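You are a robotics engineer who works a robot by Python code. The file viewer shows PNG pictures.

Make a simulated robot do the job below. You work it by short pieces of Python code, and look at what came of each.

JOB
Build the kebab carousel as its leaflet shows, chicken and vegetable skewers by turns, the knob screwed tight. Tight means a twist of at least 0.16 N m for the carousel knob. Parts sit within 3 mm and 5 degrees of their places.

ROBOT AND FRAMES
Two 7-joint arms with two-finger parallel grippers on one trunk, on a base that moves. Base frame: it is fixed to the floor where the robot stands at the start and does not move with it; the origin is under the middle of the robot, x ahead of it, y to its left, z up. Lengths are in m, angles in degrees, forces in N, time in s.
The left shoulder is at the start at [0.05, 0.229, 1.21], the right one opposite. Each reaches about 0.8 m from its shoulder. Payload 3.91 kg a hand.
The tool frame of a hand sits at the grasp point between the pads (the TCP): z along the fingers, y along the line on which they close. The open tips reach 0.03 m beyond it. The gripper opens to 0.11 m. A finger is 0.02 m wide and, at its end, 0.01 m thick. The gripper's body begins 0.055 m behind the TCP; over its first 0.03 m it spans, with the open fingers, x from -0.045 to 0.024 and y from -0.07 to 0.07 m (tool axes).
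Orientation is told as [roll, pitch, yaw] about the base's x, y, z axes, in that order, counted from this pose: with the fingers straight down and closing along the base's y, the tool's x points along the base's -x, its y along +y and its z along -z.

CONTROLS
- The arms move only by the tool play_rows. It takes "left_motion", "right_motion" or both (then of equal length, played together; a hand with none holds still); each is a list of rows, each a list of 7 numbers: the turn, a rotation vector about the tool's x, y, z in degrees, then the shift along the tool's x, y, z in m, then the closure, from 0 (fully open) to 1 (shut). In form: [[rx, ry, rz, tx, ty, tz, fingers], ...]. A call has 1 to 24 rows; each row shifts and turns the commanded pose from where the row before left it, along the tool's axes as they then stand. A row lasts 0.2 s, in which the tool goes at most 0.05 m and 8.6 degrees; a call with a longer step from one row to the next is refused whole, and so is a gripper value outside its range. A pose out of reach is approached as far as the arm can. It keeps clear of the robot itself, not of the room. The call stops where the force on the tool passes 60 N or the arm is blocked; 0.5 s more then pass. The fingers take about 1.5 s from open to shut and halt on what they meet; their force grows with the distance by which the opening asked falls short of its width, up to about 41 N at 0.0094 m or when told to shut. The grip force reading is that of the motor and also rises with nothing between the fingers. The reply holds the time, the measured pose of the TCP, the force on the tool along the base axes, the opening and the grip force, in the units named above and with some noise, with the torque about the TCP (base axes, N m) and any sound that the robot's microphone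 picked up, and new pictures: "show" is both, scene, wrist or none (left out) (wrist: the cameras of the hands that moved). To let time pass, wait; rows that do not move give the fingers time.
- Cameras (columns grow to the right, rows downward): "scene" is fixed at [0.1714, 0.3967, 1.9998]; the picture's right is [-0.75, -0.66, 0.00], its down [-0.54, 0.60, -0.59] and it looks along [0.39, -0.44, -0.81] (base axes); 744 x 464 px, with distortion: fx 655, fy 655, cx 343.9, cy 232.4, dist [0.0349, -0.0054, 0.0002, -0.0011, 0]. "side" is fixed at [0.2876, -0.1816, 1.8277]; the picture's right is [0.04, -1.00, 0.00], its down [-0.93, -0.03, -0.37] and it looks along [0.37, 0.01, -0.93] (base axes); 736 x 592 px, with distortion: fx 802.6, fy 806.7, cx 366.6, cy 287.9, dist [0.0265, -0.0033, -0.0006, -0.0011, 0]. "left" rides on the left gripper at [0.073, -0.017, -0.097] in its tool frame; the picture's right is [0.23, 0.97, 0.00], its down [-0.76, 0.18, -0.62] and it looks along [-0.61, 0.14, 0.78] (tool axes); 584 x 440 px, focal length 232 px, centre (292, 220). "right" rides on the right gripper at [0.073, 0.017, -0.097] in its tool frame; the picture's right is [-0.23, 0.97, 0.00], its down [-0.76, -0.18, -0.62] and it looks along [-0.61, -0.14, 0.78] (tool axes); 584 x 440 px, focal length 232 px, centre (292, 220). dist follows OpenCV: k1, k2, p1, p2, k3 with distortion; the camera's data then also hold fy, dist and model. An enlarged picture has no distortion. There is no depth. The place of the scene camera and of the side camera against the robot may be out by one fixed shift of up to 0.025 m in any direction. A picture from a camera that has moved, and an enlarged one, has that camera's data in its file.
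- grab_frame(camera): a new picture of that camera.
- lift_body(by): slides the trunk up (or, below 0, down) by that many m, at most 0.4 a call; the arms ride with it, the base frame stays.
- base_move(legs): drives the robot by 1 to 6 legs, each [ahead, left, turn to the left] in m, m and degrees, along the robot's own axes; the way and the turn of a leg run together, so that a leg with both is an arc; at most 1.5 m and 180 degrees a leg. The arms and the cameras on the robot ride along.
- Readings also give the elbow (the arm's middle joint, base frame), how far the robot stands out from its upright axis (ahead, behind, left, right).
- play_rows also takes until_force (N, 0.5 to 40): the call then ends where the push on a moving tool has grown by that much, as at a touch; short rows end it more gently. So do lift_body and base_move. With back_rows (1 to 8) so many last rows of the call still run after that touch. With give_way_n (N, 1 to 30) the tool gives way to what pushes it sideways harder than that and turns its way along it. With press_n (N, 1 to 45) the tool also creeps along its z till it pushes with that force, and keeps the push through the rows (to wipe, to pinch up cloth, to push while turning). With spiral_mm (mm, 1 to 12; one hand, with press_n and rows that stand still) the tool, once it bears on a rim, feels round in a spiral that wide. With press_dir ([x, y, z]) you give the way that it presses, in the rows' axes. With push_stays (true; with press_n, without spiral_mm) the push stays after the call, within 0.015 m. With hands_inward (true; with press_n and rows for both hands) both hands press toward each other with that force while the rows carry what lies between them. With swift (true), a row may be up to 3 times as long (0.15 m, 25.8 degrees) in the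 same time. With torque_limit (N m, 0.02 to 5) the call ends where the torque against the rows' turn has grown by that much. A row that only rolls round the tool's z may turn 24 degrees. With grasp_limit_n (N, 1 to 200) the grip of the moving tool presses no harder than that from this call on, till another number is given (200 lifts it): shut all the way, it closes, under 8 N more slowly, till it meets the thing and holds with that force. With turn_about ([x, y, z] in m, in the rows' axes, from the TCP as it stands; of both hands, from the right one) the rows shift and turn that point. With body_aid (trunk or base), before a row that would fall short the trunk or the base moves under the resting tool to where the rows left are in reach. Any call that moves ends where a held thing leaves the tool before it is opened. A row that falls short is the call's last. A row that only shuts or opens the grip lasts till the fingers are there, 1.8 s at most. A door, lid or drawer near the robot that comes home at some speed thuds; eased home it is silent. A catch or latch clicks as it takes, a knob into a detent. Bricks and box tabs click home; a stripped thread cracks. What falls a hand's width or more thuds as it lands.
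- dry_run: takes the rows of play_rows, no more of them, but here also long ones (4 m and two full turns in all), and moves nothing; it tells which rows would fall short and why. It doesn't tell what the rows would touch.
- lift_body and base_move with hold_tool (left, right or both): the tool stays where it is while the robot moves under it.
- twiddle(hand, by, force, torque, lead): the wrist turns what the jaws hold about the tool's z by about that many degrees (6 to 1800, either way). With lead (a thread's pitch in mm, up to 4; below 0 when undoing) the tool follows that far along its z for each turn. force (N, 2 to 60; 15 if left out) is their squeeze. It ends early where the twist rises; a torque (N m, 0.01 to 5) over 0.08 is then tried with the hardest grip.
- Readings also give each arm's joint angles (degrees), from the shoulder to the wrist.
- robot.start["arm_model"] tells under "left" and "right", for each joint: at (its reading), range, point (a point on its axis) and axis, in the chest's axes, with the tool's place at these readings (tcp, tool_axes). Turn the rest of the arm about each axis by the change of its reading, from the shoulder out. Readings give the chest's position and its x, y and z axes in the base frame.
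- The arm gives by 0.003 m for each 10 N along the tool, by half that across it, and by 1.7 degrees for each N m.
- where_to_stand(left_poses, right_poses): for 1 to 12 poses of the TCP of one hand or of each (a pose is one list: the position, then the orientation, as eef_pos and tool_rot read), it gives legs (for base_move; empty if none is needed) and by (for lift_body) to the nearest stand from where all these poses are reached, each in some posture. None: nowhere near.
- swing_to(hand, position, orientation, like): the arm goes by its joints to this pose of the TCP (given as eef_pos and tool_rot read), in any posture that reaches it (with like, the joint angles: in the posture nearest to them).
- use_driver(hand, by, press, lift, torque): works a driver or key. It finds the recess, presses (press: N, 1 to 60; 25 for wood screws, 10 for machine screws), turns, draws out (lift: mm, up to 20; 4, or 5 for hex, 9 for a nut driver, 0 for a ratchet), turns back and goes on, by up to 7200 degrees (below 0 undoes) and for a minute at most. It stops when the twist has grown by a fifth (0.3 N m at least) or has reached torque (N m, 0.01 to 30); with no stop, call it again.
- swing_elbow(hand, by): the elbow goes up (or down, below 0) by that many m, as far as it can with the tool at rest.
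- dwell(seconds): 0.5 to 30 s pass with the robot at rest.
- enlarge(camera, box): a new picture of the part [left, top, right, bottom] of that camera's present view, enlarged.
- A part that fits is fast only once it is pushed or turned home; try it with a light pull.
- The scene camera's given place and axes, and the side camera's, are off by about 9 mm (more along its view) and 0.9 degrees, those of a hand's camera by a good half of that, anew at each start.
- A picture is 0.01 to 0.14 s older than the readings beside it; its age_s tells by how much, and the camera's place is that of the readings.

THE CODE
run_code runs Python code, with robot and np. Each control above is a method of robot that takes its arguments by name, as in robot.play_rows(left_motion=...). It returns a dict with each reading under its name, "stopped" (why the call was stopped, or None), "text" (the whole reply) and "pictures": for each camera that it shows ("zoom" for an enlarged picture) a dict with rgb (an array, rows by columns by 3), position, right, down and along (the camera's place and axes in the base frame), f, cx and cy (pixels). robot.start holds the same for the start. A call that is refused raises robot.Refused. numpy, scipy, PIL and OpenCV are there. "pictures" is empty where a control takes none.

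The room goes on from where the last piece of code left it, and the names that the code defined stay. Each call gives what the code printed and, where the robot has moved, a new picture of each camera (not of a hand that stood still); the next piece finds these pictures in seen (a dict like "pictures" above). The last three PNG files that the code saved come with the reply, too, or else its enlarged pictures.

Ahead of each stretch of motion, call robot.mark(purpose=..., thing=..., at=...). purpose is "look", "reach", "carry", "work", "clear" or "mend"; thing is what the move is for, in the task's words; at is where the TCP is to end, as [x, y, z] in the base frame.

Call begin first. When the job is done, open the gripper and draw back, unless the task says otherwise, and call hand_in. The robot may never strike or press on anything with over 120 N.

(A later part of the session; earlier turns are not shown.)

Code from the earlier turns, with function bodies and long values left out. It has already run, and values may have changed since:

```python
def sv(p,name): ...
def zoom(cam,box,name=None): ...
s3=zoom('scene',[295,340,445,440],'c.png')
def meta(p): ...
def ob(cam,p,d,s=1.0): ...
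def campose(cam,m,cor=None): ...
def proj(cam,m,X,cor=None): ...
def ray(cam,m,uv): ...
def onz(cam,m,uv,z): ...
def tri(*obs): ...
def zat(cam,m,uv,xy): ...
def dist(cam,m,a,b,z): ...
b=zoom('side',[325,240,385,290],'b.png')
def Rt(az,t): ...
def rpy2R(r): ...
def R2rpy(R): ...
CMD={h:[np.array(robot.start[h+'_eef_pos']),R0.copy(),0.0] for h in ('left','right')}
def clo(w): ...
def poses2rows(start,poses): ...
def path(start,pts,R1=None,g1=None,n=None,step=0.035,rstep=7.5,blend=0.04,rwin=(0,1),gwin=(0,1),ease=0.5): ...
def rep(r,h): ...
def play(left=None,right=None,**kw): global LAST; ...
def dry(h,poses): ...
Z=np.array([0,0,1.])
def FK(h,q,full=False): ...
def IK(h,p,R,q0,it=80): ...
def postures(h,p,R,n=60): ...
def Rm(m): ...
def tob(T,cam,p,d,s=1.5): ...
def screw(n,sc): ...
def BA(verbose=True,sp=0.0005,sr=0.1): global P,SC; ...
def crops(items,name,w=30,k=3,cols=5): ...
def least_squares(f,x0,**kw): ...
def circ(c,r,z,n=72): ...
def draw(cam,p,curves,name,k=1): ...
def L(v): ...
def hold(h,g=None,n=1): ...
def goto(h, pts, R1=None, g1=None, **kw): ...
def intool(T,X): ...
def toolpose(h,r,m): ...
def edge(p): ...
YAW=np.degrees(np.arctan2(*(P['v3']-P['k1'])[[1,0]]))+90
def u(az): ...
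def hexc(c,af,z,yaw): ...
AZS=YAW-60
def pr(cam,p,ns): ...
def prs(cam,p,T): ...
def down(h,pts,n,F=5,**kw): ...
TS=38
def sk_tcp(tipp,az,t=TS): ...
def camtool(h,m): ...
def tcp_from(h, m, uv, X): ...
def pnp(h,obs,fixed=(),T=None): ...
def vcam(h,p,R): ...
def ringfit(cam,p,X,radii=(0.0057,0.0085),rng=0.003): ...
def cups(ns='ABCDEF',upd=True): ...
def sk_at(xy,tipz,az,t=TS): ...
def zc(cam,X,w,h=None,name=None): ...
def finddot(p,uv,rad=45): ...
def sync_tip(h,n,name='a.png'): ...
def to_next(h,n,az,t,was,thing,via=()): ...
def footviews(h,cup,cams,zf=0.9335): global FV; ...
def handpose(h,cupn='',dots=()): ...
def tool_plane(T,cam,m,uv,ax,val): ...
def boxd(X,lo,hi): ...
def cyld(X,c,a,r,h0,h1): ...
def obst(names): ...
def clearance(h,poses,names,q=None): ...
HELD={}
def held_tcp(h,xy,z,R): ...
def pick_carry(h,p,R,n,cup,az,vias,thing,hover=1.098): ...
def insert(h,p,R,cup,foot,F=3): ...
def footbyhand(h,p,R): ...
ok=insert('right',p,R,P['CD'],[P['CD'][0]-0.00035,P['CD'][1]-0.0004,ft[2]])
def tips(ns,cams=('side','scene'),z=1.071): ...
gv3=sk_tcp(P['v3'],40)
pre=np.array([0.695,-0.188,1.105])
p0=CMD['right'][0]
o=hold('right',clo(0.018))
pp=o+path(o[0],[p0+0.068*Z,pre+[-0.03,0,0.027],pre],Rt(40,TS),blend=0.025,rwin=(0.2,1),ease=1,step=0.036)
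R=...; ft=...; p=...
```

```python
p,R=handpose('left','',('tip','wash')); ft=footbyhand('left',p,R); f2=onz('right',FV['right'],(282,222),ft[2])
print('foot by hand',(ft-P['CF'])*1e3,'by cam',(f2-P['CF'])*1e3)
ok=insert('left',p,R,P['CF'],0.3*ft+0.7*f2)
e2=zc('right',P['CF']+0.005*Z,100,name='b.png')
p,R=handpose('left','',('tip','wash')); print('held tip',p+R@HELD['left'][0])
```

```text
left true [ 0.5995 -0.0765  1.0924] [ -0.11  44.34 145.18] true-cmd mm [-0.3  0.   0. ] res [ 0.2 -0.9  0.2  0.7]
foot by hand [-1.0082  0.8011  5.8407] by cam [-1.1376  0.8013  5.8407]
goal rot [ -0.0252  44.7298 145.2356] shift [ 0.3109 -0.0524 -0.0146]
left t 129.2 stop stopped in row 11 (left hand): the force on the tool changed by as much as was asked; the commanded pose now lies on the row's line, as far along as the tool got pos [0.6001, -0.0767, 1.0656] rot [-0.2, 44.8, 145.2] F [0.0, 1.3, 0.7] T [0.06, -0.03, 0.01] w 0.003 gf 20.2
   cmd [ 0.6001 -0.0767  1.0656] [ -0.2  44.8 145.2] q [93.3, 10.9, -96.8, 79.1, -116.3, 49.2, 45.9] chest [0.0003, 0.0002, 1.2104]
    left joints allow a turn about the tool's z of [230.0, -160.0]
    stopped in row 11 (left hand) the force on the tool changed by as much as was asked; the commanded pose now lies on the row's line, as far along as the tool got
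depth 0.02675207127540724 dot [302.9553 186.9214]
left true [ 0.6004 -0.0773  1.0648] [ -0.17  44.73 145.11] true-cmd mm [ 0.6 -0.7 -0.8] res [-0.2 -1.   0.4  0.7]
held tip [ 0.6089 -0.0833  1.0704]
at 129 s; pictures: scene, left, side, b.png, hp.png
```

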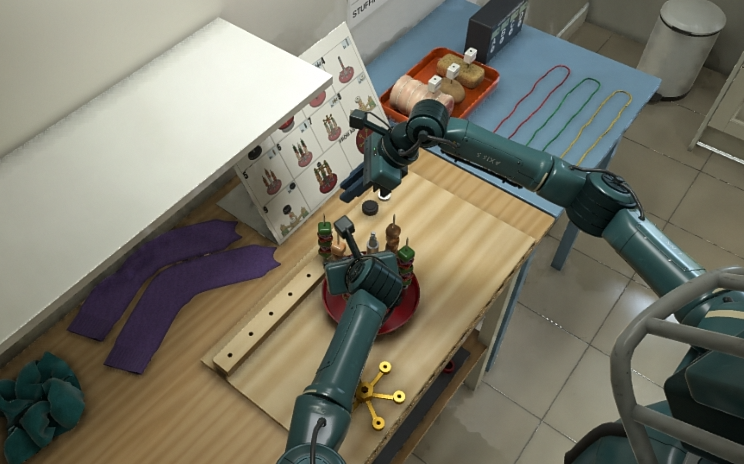

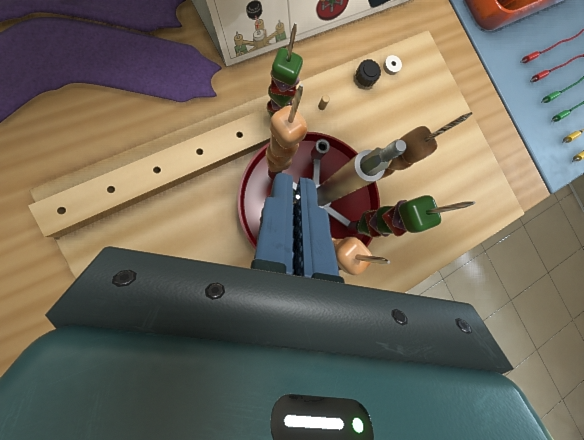

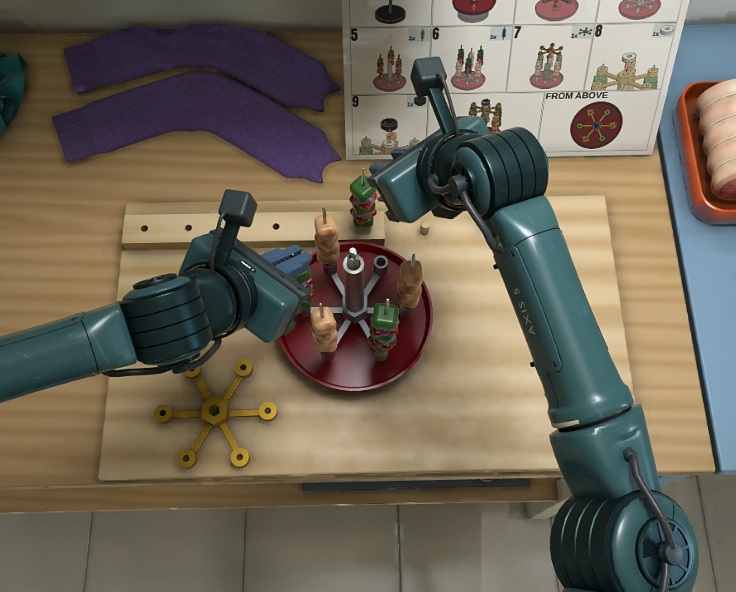

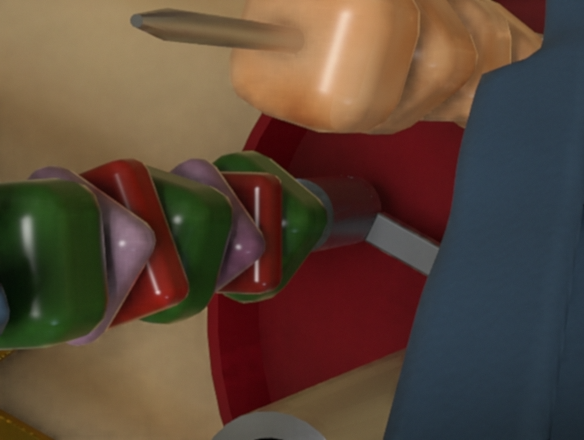

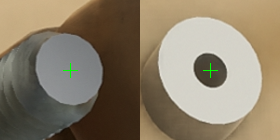

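```python
for uv,n in (((430,258.5),'gD'),((260,236.5),'gA')):
    C,d_=ray('scene',s3,uv); nrm=np.cross(Z,P[n]-P['gH']); print('arm top',C+d_*np.dot(P['gH']-C,nrm)/np.dot(d_,nrm))
CMD['left'][0]=p; CMD['left'][1]=R
Rgo=Rt(AZS,35); a_=np.radians(35)
tcp_g=np.array([*P['gH'][:2],0.8685+0.03*np.cos(a_)+0.01*np.sin(a_)])-(0.03*np.sin(a_)-0.01*np.cos(a_))*u(AZS)
pre=tcp_g+0.045*Z; p0=p
o=hold('left',clo(0.018))
pl=o+path(o[0],[p0+0.035*Z-0.045*u(-35),pre+0.09*Z,pre],Rgo,clo(0.042),blend=0.03,rwin=(0.25,0.9),gwin=(0.4,0.9),ease=1,step=0.04)
clearance('left',pl[1:],['tip','CA','CC','CE','CD']); dry('left',pl)
robot.mark(purpose='clear',thing='vegetable skewer 2',at=L(pre)); play(left=pl)
cups('B')
p,R=handpose('right','B',('wash',)); CMD['right'][0]=p; CMD['right'][1]=R
pp=path(CMD['right'],[gv3-0.01*u(40)+0.05*Z,gv3],Rt(40,TS),blend=0.02,ease=1,step=0.028)
clearance('right',pp,['tip','CA','CC','CE','CD']); rr=dry('right',pp)
robot.mark(purpose='reach',thing='vegetable skewer 3',at=L(gv3)); play(right=pp+pp[-1:])
p,R=sync_tip('right','v3')
```

```text
arm top [ 0.4614 -0.0024  0.8662]
arm top [0.5171 0.0343 0.8649]
{'body': (0.048, 'CE', 0), 'motor': (0.056, 'CE', 0), 'fing': (0.023, 'tip', 0), 'flange': (0.095, 'CE', 0), 'cam': (0.127, 'CE', 9), 'wrist': (0.149, 'CE', 0), 'fore': (0.168, 'CE', 0)} q [  86.   33. -106.  104. -112.   41.   24.]
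every row is in reach
left t 132.2 stop None pos [0.4825, 0.024, 0.9432] rot [-0.2, 35.1, 123.0] F [-1.3, -0.2, 0.4] T [0.03, 0.02, 0.0] w 0.0412 gf 0.0
   cmd [0.4835 0.0229 0.9438] [ -0.    35.   123.48] q [85.7, 33.1, -105.8, 104.2, -112.7, 40.1, 24.3] chest [0.0001, 0.0, 1.2116]
    left joints allow a turn about the tool's z of [240.0, -200.0]
B [ 0.6661 -0.1737  0.9276] side [-1.1 -1.6] scene [-1.  -1.9]
right true [ 0.6942 -0.1872  1.105 ] [  -0.22   38.14 -140.02] true-cmd mm [-0.8  0.8  0. ] res [ 1.2 -0.5 -0.2  0.6]
{'body': (0.018, 'CA', 5), 'motor': (0.021, 'CC', 5), 'fing': (0.036, 'CA', 5), 'flange': (0.036, 'CC', 5), 'cam': (0.109, 'CA', 5), 'wrist': (0.07, 'CC', 5), 'fore': (0.064, 'CC', 5)} q [ 79.  16. -64.  37. -99.  60. -27.]
every row is in reach
right t 133.7 stop None pos [0.7294, -0.1541, 1.0236] rot [-0.4, 38.2, -140.0] F [-0.1, 0.3, 0.5] T [0.0, -0.01, 0.03] w 0.0182 gf 0.0
   cmd [ 0.7298 -0.1544  1.0233] [   0.   38. -140.] q [78.3, 16.4, -63.8, 36.7, -98.3, 59.6, -27.4] chest [0.0001, -0.0001, 1.2116]
    right joints allow a turn about the tool's z of [200.0, -140.0]
dot [295.116  184.9597] true-cmd mm [-0.1 -0.6  0.2] [  -0.23   38.11 -140.03]
at 134 s; pictures: scene, right, left, side, hp.png, a.png
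```

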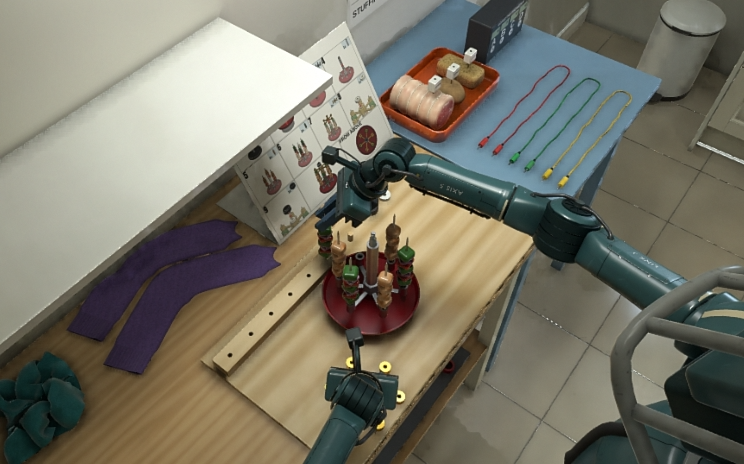

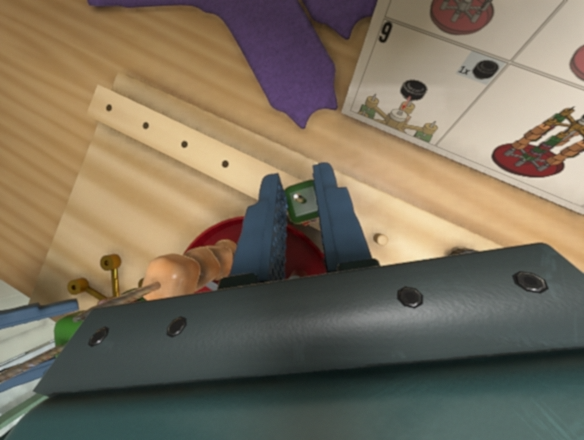

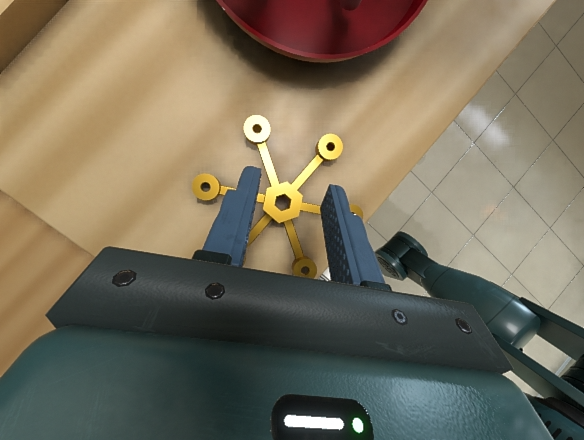

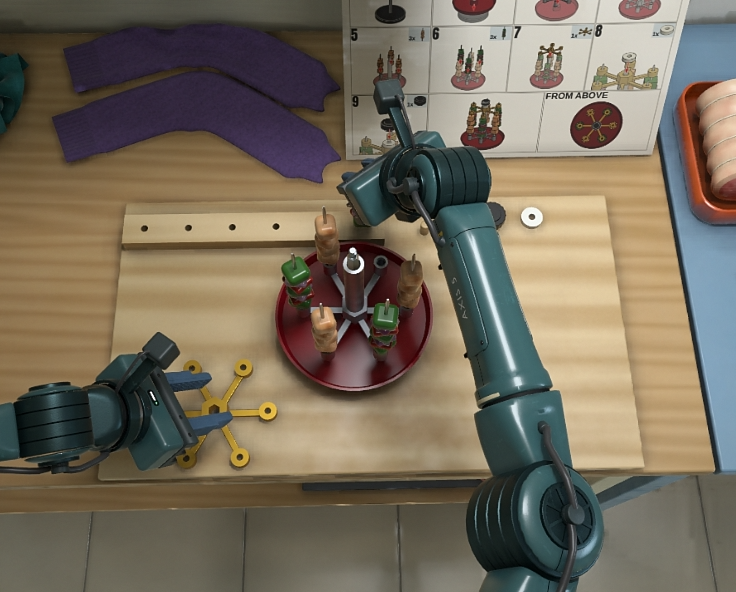

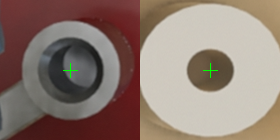

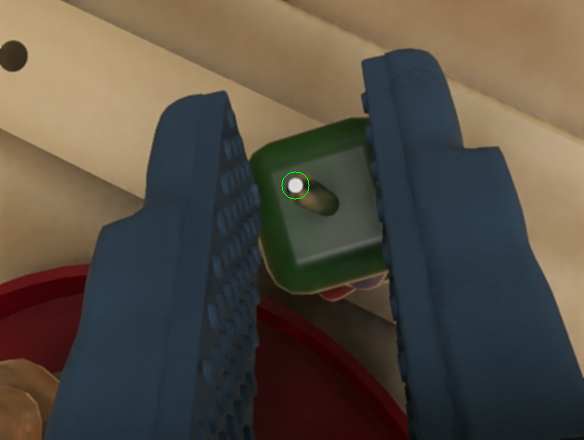

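```python
pick_carry('right',p,R,'v3',P['CB'],40,[],'vegetable skewer 3')
p,R=handpose('right','',('tip','wash')); ft=footbyhand('right',p,R); print('foot by hand',(ft-P['CB'])*1e3)
Rtr=footviews('right',P['CB'],['scene','side'],ft[2])
```

```text
right t 135.1 stop None pos [0.7294, -0.1543, 1.0235] rot [-0.1, 38.1, -139.9] F [-0.4, 0.3, -0.6] T [-0.04, 0.0, 0.02] w 0.0026 gf 17.0
   cmd [ 0.7297 -0.1549  1.0236] [  -0.23   38.11 -140.03] q [78.3, 16.5, -63.8, 36.8, -98.4, 59.5, -27.3] chest [0.0001, -0.0001, 1.2116]
    left_mean force [-0.11, 0.1, -0.09]
    right_mean force [-0.12, -0.12, 0.27]
    right joints allow a turn about the tool's z of [200.0, -140.0]
dot [294.6885 183.1661]
every row is in reach
9
right t 137.5 stop None pos [0.6601, -0.1782, 1.0936] rot [0.0, 38.1, -140.0] F [0.0, 0.3, -0.8] T [-0.03, -0.01, -0.03] w 0.0026 gf 17.3
   cmd [ 0.66   -0.179   1.0945] [   0.     38.11 -140.  ] q [79.3, 34.5, -64.2, 70.3, -99.9, 67.4, -8.7] chest [0.0003, 0.0, 1.2116]
    right joints allow a turn about the tool's z of [180.0, -160.0]
right true [ 0.6605 -0.1781  1.0944] [   0.02   38.03 -140.  ] true-cmd mm [ 0.4  0.9 -0.1] res [ 0.6 -0.3  0.   0.2]
foot by hand [0.3054 0.6763 5.7631]
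scene cup fit [-0.  -0.1  0. ] foot pred [383.1 245.3]
side cup fit [-0.  0.  0.] foot pred [367.8 311.4]
dot [294.9029 182.9034] [  -0.001    37.9847 -140.0025]
at 137 s; pictures: scene, right, side, hp.png, a.png, b.png
```

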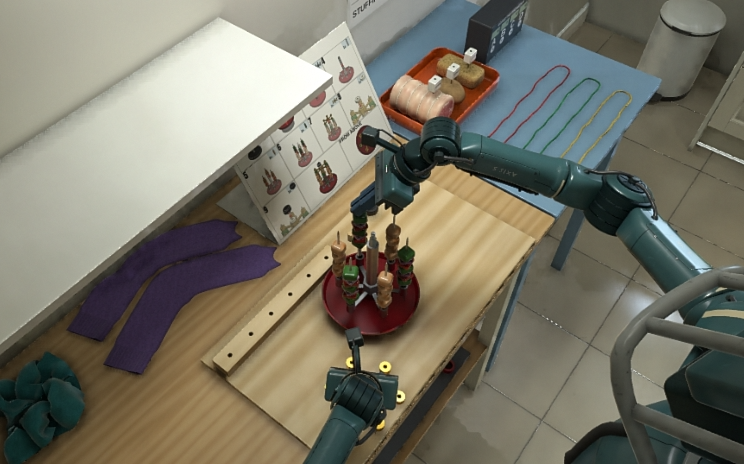

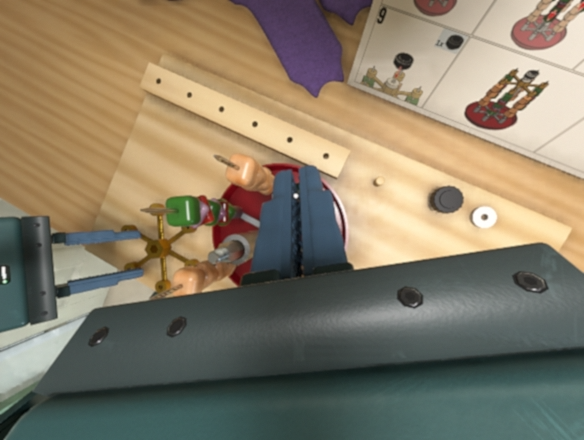

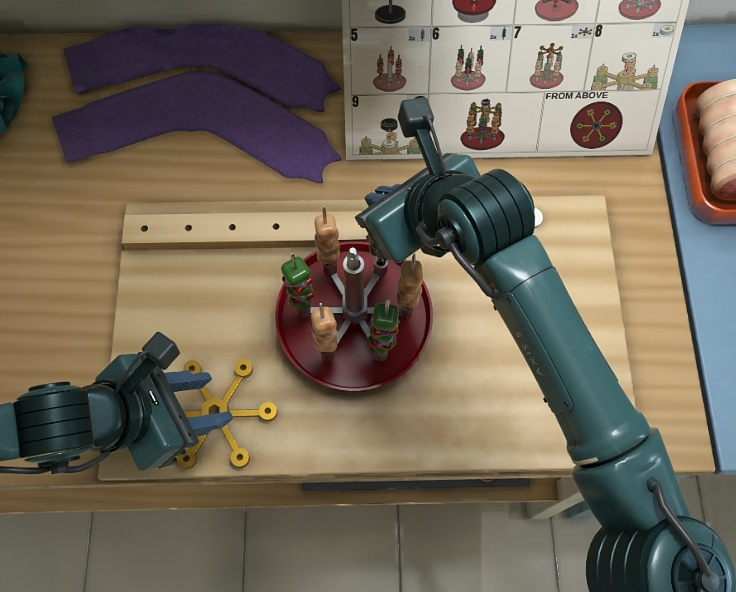

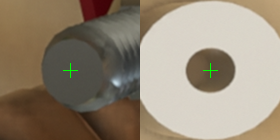

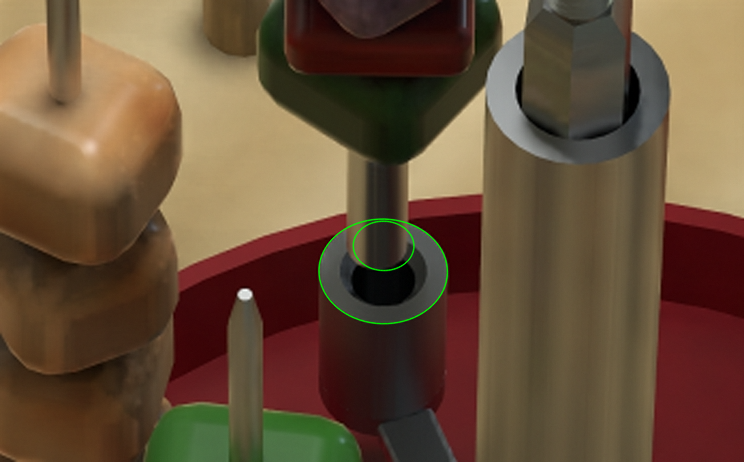

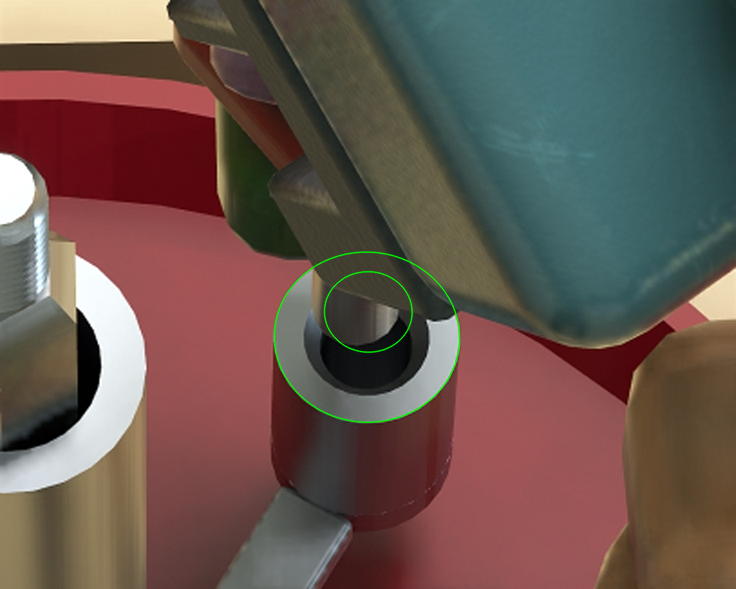

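```python
f2=tri(('side',FV['side'],(356,306)),('scene',FV['scene'],(378,243.5))); print((f2-P['CB'])*1e3)
ok=insert('right',p,R,P['CB'],f2)
bb=zoom('side',[325,240,385,290]); draw('side',bb,[hexc(P['tip'],0.012,1.0625,YAW),P['tip']],'a.png')
draw('side',b,[hexc(P['tip'],0.012,1.0625,YAW),P['tip']],'b.png')
p,R=handpose('right','',('wash',)); print('held tip',p+R@HELD['right'][0])
IDEAL={n:P['tip']*[1,1,0]+0.062*u(YAW+30-60*i)+0.9276*Z for i,n in enumerate('ABCDEF')}
s15=zc('scene',P['CB'],50); draw('scene',s15,[circ(IDEAL['B'],0.0085,0.9276),circ(IDEAL['B'],0.0085,0.9026)],'c.png'); print(IDEAL['B']-P['CB'])
```

```text
[-0.119   1.1066  7.3517]
goal rot [   0.2691   38.1268 -139.8533] shift [-0.4366 -0.8725  0.1236]
right t 140.2 stop stopped in row 11 (right hand): the force on the tool changed by as much as was asked; the commanded pose now lies on the row's line, as far along as the tool got pos [0.6597, -0.1782, 1.0672] rot [0.1, 38.2, -139.9] F [0.4, 0.0, 0.1] T [0.0, -0.03, 0.0] w 0.0026 gf 16.8
   cmd [ 0.6597 -0.1782  1.0672] [   0.1   38.2 -139.9] q [76.4, 35.0, -64.8, 70.9, -100.8, 64.5, -9.2] chest [0.0001, -0.0001, 1.2116]
    right joints allow a turn about the tool's z of [180.0, -160.0]
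    stopped in row 11 (right hand) the force on the tool changed by as much as was asked; the commanded pose now lies on the row's line, as far along as the tool got
depth 0.0273195516801652 dot [294.8251 182.8751]
right true [ 0.6594 -0.1785  1.0676] [   0.11   38.21 -139.97] true-cmd mm [-0.6  0.5  0.4] res [0.1 0.4]
held tip [ 0.6656 -0.1733  1.071 ]
[0.0007 0.002  0.    ]
at 140 s; pictures: scene, right, side, b.png, hp.png, c.png
```

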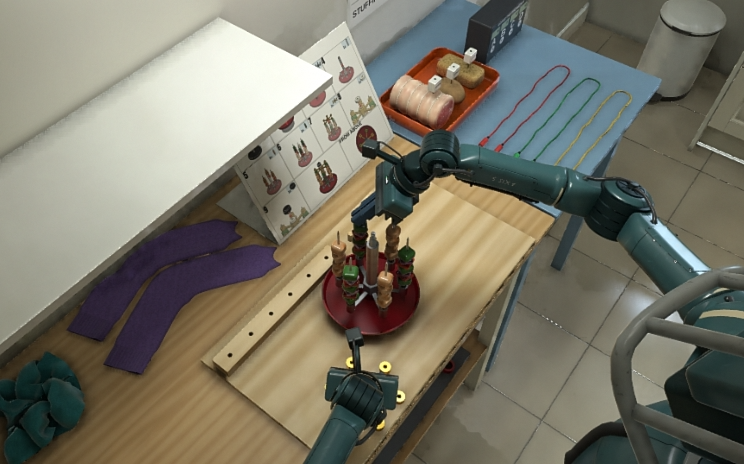

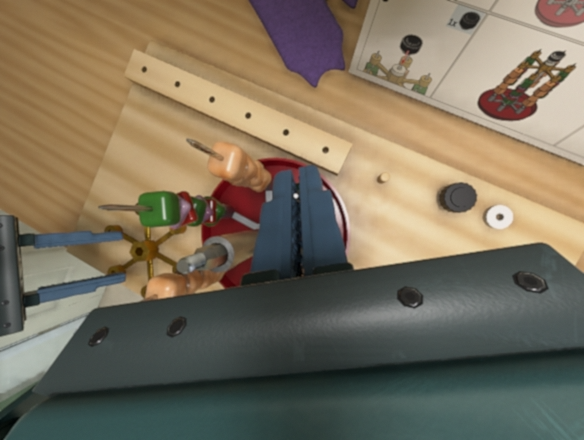

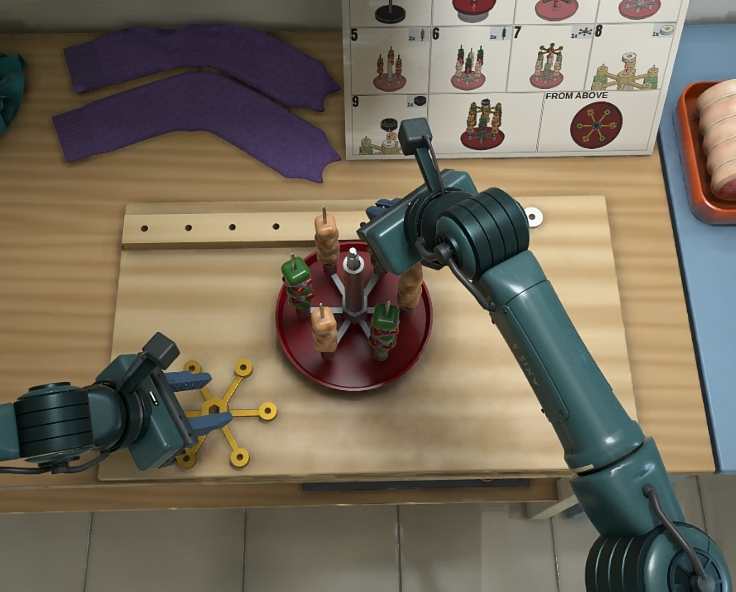

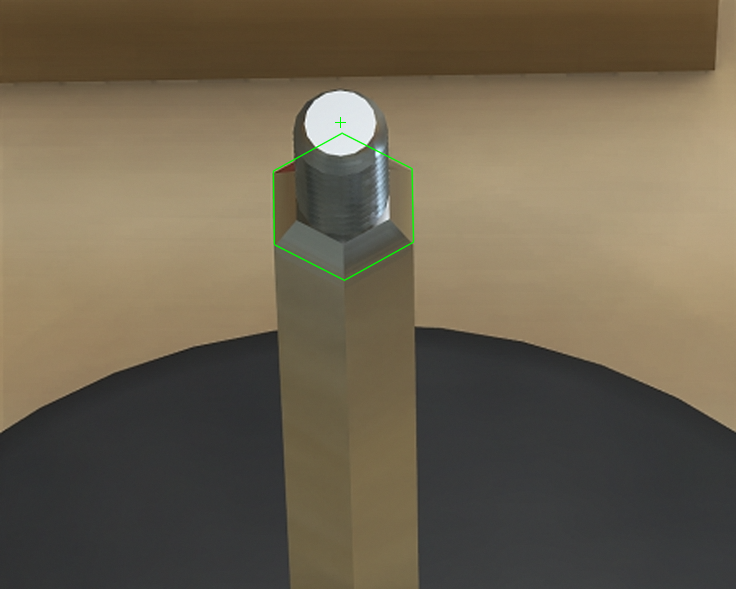

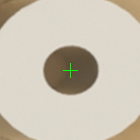

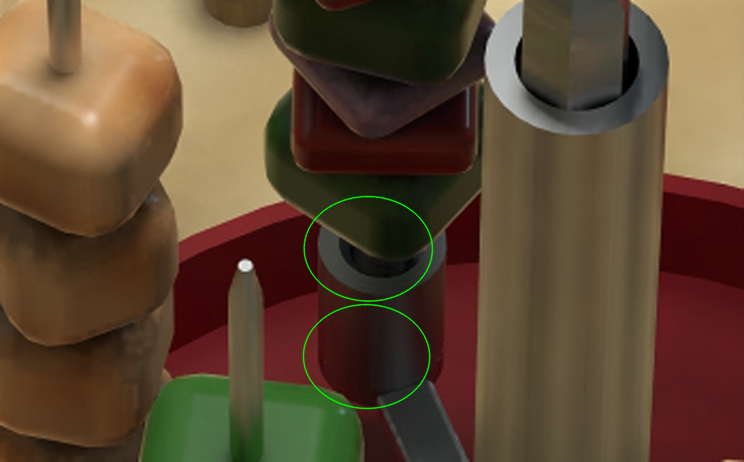

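View /workdir/runs/start0/a.png

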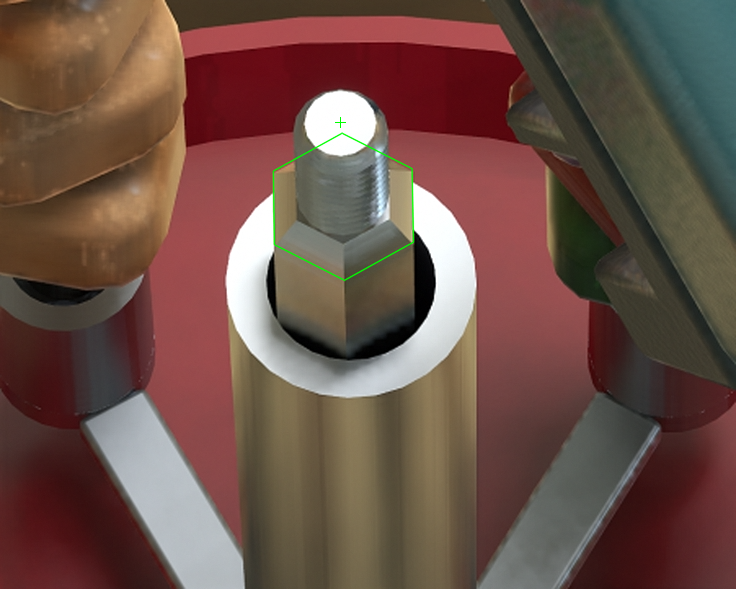

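```python
CMD['right'][0]=p; CMD['right'][1]=R
tg=p+0.0024*u(64)+0.0005*Z
robot.mark(purpose='carry',thing='vegetable skewer 3',at=L(tg))
pp=path(CMD['right'],[tg],n=3); play(right=pp+pp[-1:])
s15=zc('scene',P['CB'],50); draw('scene',s15,[circ(IDEAL['B'],0.0085,0.9276),circ(IDEAL['B'],0.0085,0.9026)],'c.png')
```

```text
right t 141.2 stop None pos [0.6594, -0.1767, 1.0681] rot [0.2, 37.9, -139.8] F [0.1, 0.5, 0.2] T [-0.08, 0.05, 0.02] w 0.0026 gf 17.3
   cmd [ 0.6605 -0.1763  1.0681] [   0.11   38.21 -139.97] q [76.6, 34.6, -65.0, 70.4, -100.9, 64.7, -9.2] chest [-0.0, -0.0002, 1.2116]
    right joints allow a turn about the tool's z of [180.0, -160.0]
at 141 s; pictures: scene, side, c.png
```

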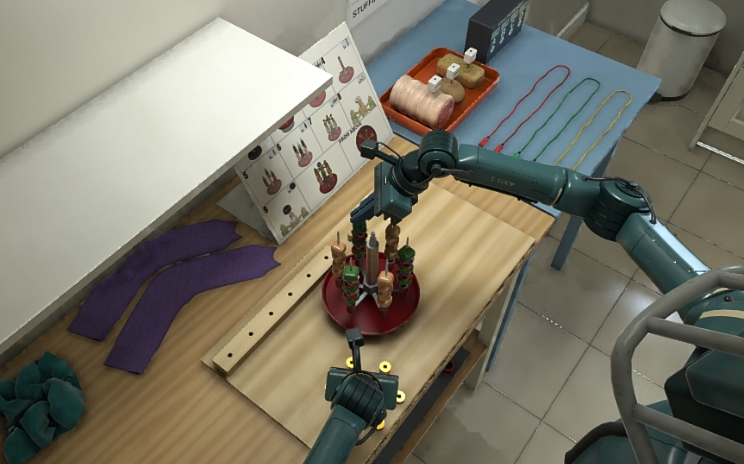

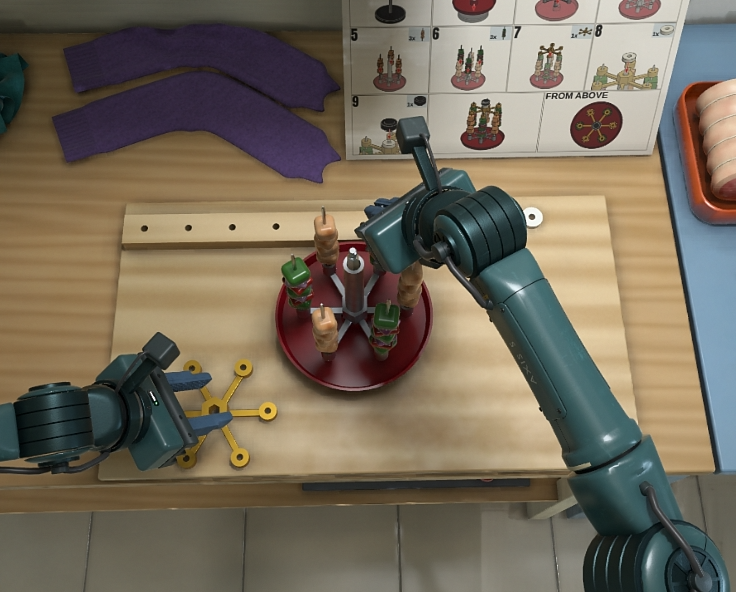

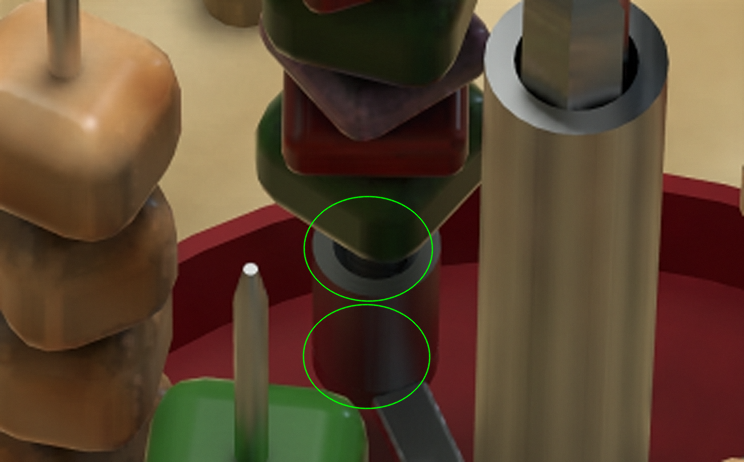

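```python
tg=CMD['right'][0]+0.0013*u(64)
pp=path(CMD['right'],[tg],n=2); o=[[tg,CMD['right'][1],1.0],[tg,CMD['right'][1],clo(0.018)]]
wait_r=np.array([0.655,-0.315,1.10])
play(right=pp+o[:1])
robot.mark(purpose='clear',thing='vegetable skewer 3',at=L(wait_r))
pp=o[1:]+path(o[1],[tg+0.062*Z,wait_r+[0,0.04,0.025],wait_r],Rt(40,30),clo(0.045),blend=0.025,rwin=(0.3,1),gwin=(0.4,1),ease=1,step=0.036)
clearance('right',pp[1:],['tip','CA','CC','CD']); rr=dry('right',pp); play(right=pp)
tp=tips('ABCDEF')
for n in 'ABCDEF': 
    e=tp[n]-IDEAL[n]; rad=(IDEAL[n]-P['tip'])*[1,1,0]/0.062; print(n,'radial',round(e@rad*1e3,1),'tang',round(e@np.cross(Z,rad)*1e3,1))
h4=zoom('scene',[420,240,744,464],'b.png'); h5=zoom('side',[260,440,660,592],'c.png')
```

```text
right t 141.9 stop None pos [0.663, -0.1752, 1.0664] rot [0.1, 38.0, -139.8] F [-0.5, -0.6, 0.4] T [-0.06, 0.04, 0.03] w 0.0026 gf 16.9
   cmd [ 0.661  -0.1752  1.0681] [   0.11   38.21 -139.97] q [76.7, 34.3, -65.0, 70.2, -100.9, 64.7, -9.1] chest [-0.0, -0.0001, 1.2116]
    right joints allow a turn about the tool's z of [180.0, -160.0]
{'body': (0.033, 'CC', 0), 'motor': (0.024, 'CC', 0), 'fing': (0.023, 'tip', 0), 'flange': (0.07, 'CC', 0), 'cam': (0.124, 'tip', 0), 'wrist': (0.124, 'CD', 0), 'fore': (0.125, 'CC', 0)} q [ 83.  41. -63.  57. -94.  79. -27.]
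every row is in reach
right t 144.5 stop None pos [0.6544, -0.3159, 1.1016] rot [0.3, 29.7, -139.9] F [-0.2, -0.1, -0.5] T [0.01, 0.01, 0.01] w 0.0431 gf 0.0
   cmd [ 0.655 -0.315  1.1  ] [  -0.   30. -140.] q [82.9, 41.1, -62.9, 57.4, -93.8, 78.9, -26.9] chest [0.0001, -0.0001, 1.2116]
    right joints allow a turn about the tool's z of [200.0, -140.0]
A [ 0.6628 -0.1092  1.0717] lean mm [-0.6  1. ]
B [ 0.6673 -0.1708  1.0719] lean mm [1.2 3. ]
C [ 0.6155 -0.2062  1.0676] lean mm [0.2 0.1]
D [ 0.5626 -0.1792  1.0645] lean mm [ 3.3 -0.8]
E [ 0.5557 -0.1169  1.0719] lean mm [-0.5 -0.7]
F [ 0.6072 -0.0826  1.0716] lean mm [-1.2 -0.1]
A radial 0.2 tang 0.8
B radial -0.0 tang 1.1
C radial 0.2 tang 0.3
D radial -1.9 tang 2.3
E radial 0.0 tang 0.5
F radial -0.3 tang 0.5
at 145 s; pictures: scene, right, side, a.png, b.png, c.png
```

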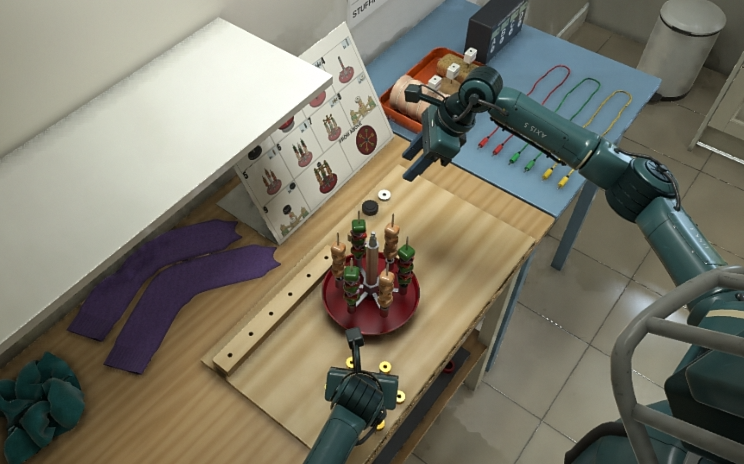

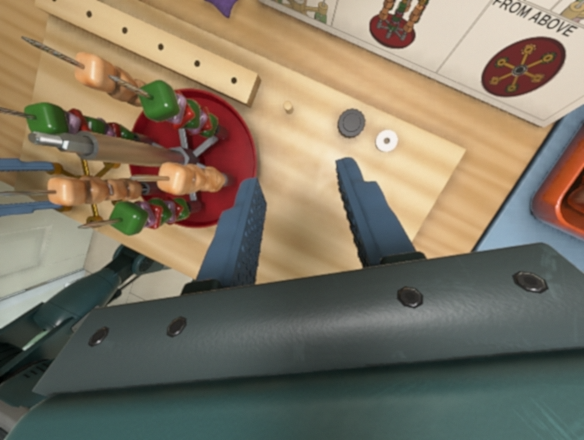

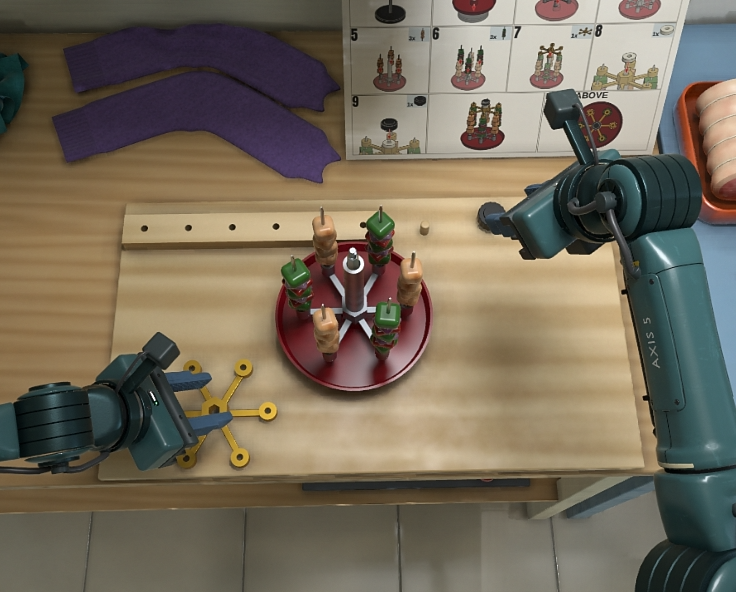

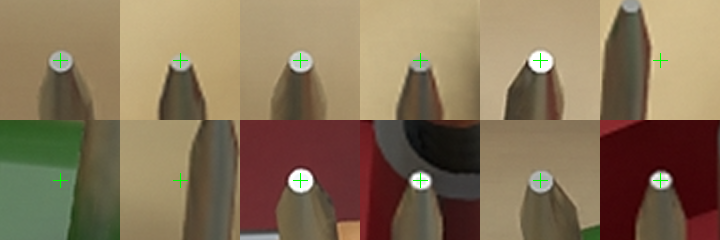

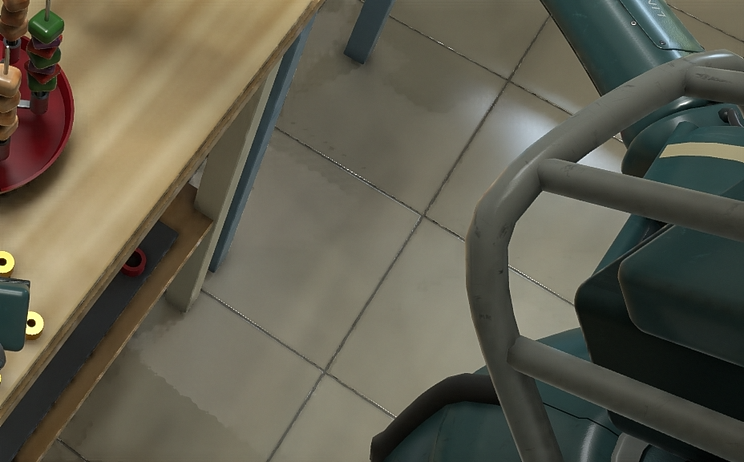

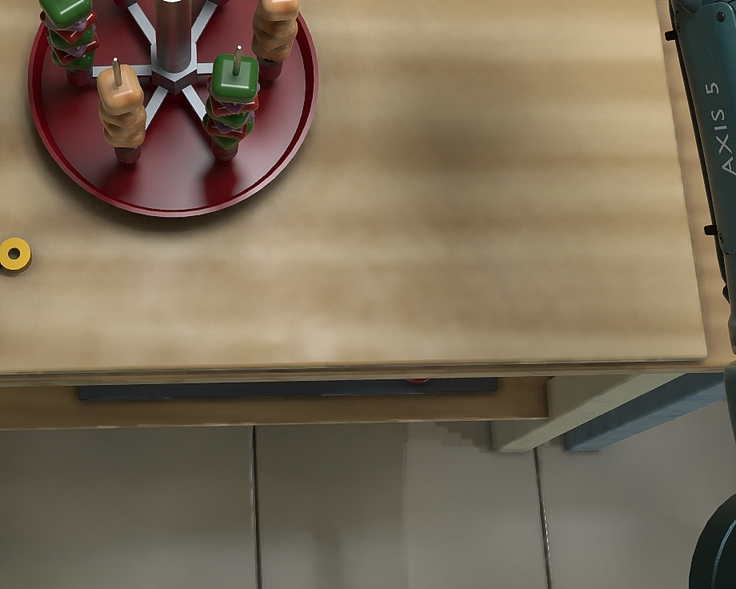

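```python
it=[]
for n in 'CD':
    for c in ('side','scene','right'):
        X=IDEAL[n]*[1,1,0]+1.0718*Z; m=zc(c,X,{'side':100,'scene':70}.get(c,100)); it.append((m,proj(c,m,X)))
crops(it,'a.png',w=35,k=2,cols=6)
print('leg foot',onz('side',h5,(497,452),0),onz('side',h5,(532,451),0),onz('scene',h4,(187,311),0),'blue leg',onz('side',h5,(568,451),0))
print('lower shelf corner',tri(('side',h5,(548,417)),('scene',h4,(211,222))))
print('table edge',onz('side',h5,(300,372),0.85),onz('side',h5,(720,368),0.85))
for z in (0.05,0.12,0.2,0.3): print('base',z,onz('scene',h4,(371,440),z),onz('scene',h4,(435,381),z),onz('scene',h4,(470,373),z))
lp=robot.grab_frame(camera='left')['pictures']['left']; zoom('left',[340,180,584,420],'b.png'); zoom('right',[0,200,200,440],'c.png')
kp=[L([*P['knob'][:2],0.897,*R2rpy(Rt(40,0))]),L([*P['tip'][:2],1.11,*R2rpy(Rt(40,0))])]
print(robot.where_to_stand(right_poses=kp)['text'])
print(robot.where_to_stand(right_poses=kp+[L([*P['wash'][:2],0.894,*R2rpy(Rt(40,0))])])['text'])
```

```text
leg foot [ 0.4718 -0.5253  0.    ] [ 0.4746 -0.5669  0.    ] [ 0.4703 -0.5246  0.    ] blue leg [ 0.4763 -0.6096  0.    ]
lower shelf corner [ 0.4788 -0.5213  0.2868]
table edge [ 0.428  -0.2331  0.85  ] [ 0.4414 -0.5034  0.85  ]
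base 0.05 [ 0.1549 -0.514   0.05  ] [ 0.1299 -0.6521  0.05  ] [ 0.0977 -0.697   0.05  ]
base 0.12 [ 0.1559 -0.4809  0.12  ] [ 0.1318 -0.614   0.12  ] [ 0.1007 -0.6573  0.12  ]
base 0.2 [ 0.157  -0.4431  0.2   ] [ 0.1339 -0.5705  0.2   ] [ 0.1042 -0.6119  0.2   ]
base 0.3 [ 0.1583 -0.3958  0.3   ] [ 0.1366 -0.516   0.3   ] [ 0.1085 -0.5551  0.3   ]
legs: [[0.15, -0.3, 0.0], [0.0, 0.0, 30.0]]
by: 0.0
legs: [[0.15, -0.3, 0.0], [0.0, 0.0, 30.0]]
by: 0.0
at 145 s; pictures: scene, side, a.png, b.png, c.png
```

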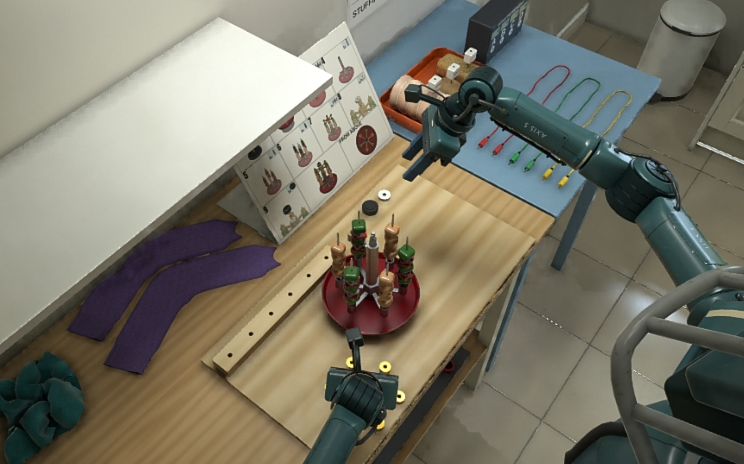

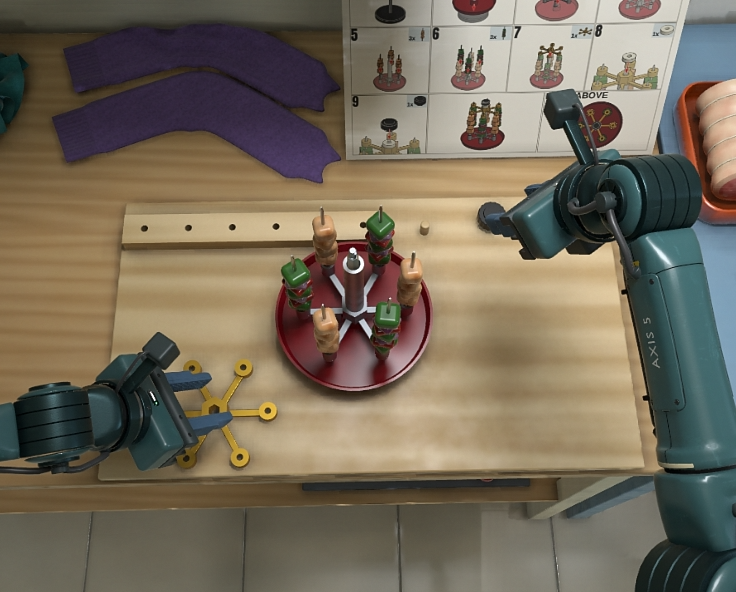

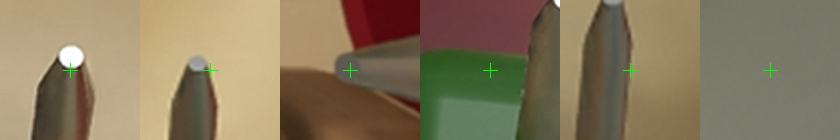

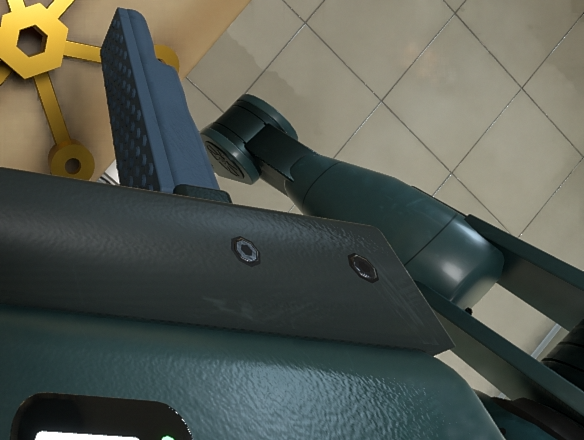

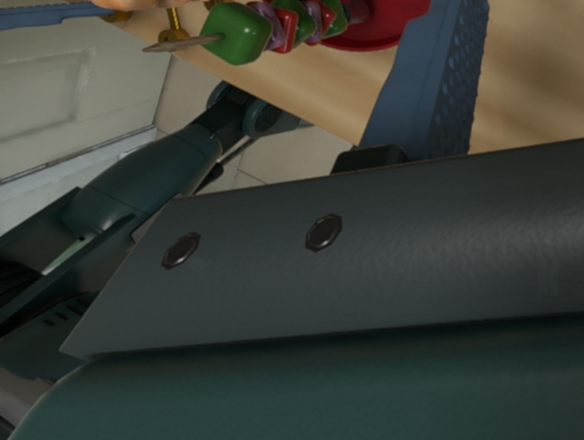

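```python
X=IDEAL['D']*[1,1,0]+1.0718*Z+[0.006,-0.0056,0]
o=[]
for c in ('side','scene'):
    m=zc(c,X,{'side':100,'scene':70}[c]); o.append((c,m,finddot(m,proj(c,m,X),9)))
crops([(m,uv) for c,m,uv in o],'a.png',w=35,k=3,cols=2); print([uv for c,m,uv in o])
tp['D']=tri(*o); print(tp['D'],(tp['D']-IDEAL['D'])*1e3)
lb=zoom('left',[340,180,584,420]); rb=zoom('right',[0,200,200,440])
for z in (0.08,0.3,0.5): print(z,onz('left',lb,(245,138),z),onz('right',rb,(245,105),z),'knee',onz('left',lb,(450,270),z),onz('right',rb,(110,195),z))
print('tri',tri(('left',lb,(245,138)),('right',rb,(245,105))),tri(('left',lb,(450,270)),('right',rb,(110,195))))
zc('left',P['gB'],50,name='b.png'); zc('left',P['gA'],50,name='c.png')
```

```text
[array([368.2864, 302.6984]), array([379.5137, 236.2277])]
[ 0.5653 -0.1832  1.072 ] [  5.63    -4.8907 144.4   ]
0.08 [-0.1225 -0.2442  0.08  ] [-0.1752  0.3824  0.08  ] knee [-0.8491 -0.4086  0.08  ] [-0.7133  0.689   0.08  ]
0.3 [ 0.0165 -0.1838  0.3   ] [-0.011  0.247  0.3  ] knee [-0.5482 -0.3116  0.3   ] [-0.4447  0.4942  0.3   ]
0.5 [ 0.1428 -0.1289  0.5   ] [0.1383 0.124  0.5   ] knee [-0.2746 -0.2233  0.5   ] [-0.2005  0.3171  0.5   ]
tri [ 0.3358 -0.0479  0.7839] [ 0.292  -0.0417  0.9089]
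at 145 s; pictures: a.png, b.png, c.png
```

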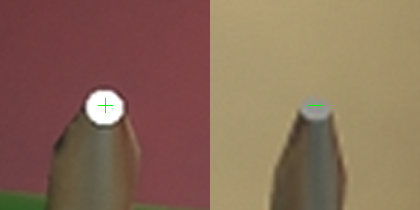

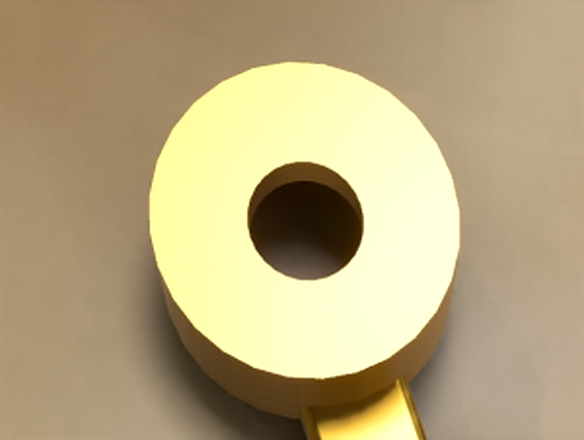

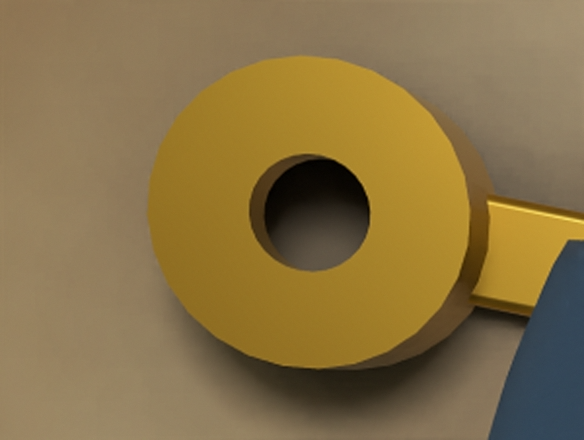

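```python
obs=[]
for n in 'ABC':
    m=zc('left',P['g'+n],80); X=ringfit('left',m,P['g'+n],radii=(0.0039,0.0105),rng=0.004); obs.append((m,proj('left',m,X),P['g'+n]))
p,R=pnp('left',obs); CMD['left'][0]=p; CMD['left'][1]=R
tcp_g[2]=0.8982
robot.mark(purpose='reach',thing='top spider',at=L(tcp_g))
pl=path(CMD['left'],[tcp_g],Rgo,n=4,ease=1); r=play(left=pl)
if not r['stopped'] and np.linalg.norm(r['left_force'])<3:
    r=play(left=hold('left',1.0,2),grasp_limit_n=200)
    b2=zoom('left',[150,70,430,280],'a.png'); z23=zoom('side',[130,335,300,480],'b.png')
```

```text
left true [0.4833 0.0221 0.9427] [ -0.13  35.22 123.21] true-cmd mm [-0.2 -0.8 -1.1] res [ 0.3 -0.5  0.1  0.2 -0.4 -0.1]
left t 145.8 stop None pos [0.4841, 0.0242, 0.8984] rot [-0.2, 35.1, 123.2] F [-0.5, -0.2, -0.1] T [0.05, 0.01, 0.06] w 0.0412 gf 0.1
   cmd [0.4835 0.0229 0.8982] [  0.    35.   123.48] q [80.2, 31.9, -106.9, 100.5, -117.8, 36.9, 24.6] chest [0.0001, -0.0001, 1.2116]
    left joints allow a turn about the tool's z of [260.0, -200.0]
left t 146.7 stop None pos [0.4842, 0.0243, 0.8985] rot [-0.3, 35.2, 123.2] F [-1.2, -0.3, -0.2] T [-0.03, 0.07, 0.0] w 0.0283 gf 41.0
   cmd [0.4835 0.0229 0.8982] [  0.    35.   123.48] q [80.2, 31.9, -106.9, 100.5, -117.8, 36.9, 24.6] chest [0.0001, -0.0001, 1.2116]
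    left_mean force [0.11, 0.22, 0.16]
    right_mean force [0.06, -0.14, -0.04]
    left joints allow a turn about the tool's z of [260.0, -200.0]
at 147 s; pictures: scene, left, side, a.png, b.png
```

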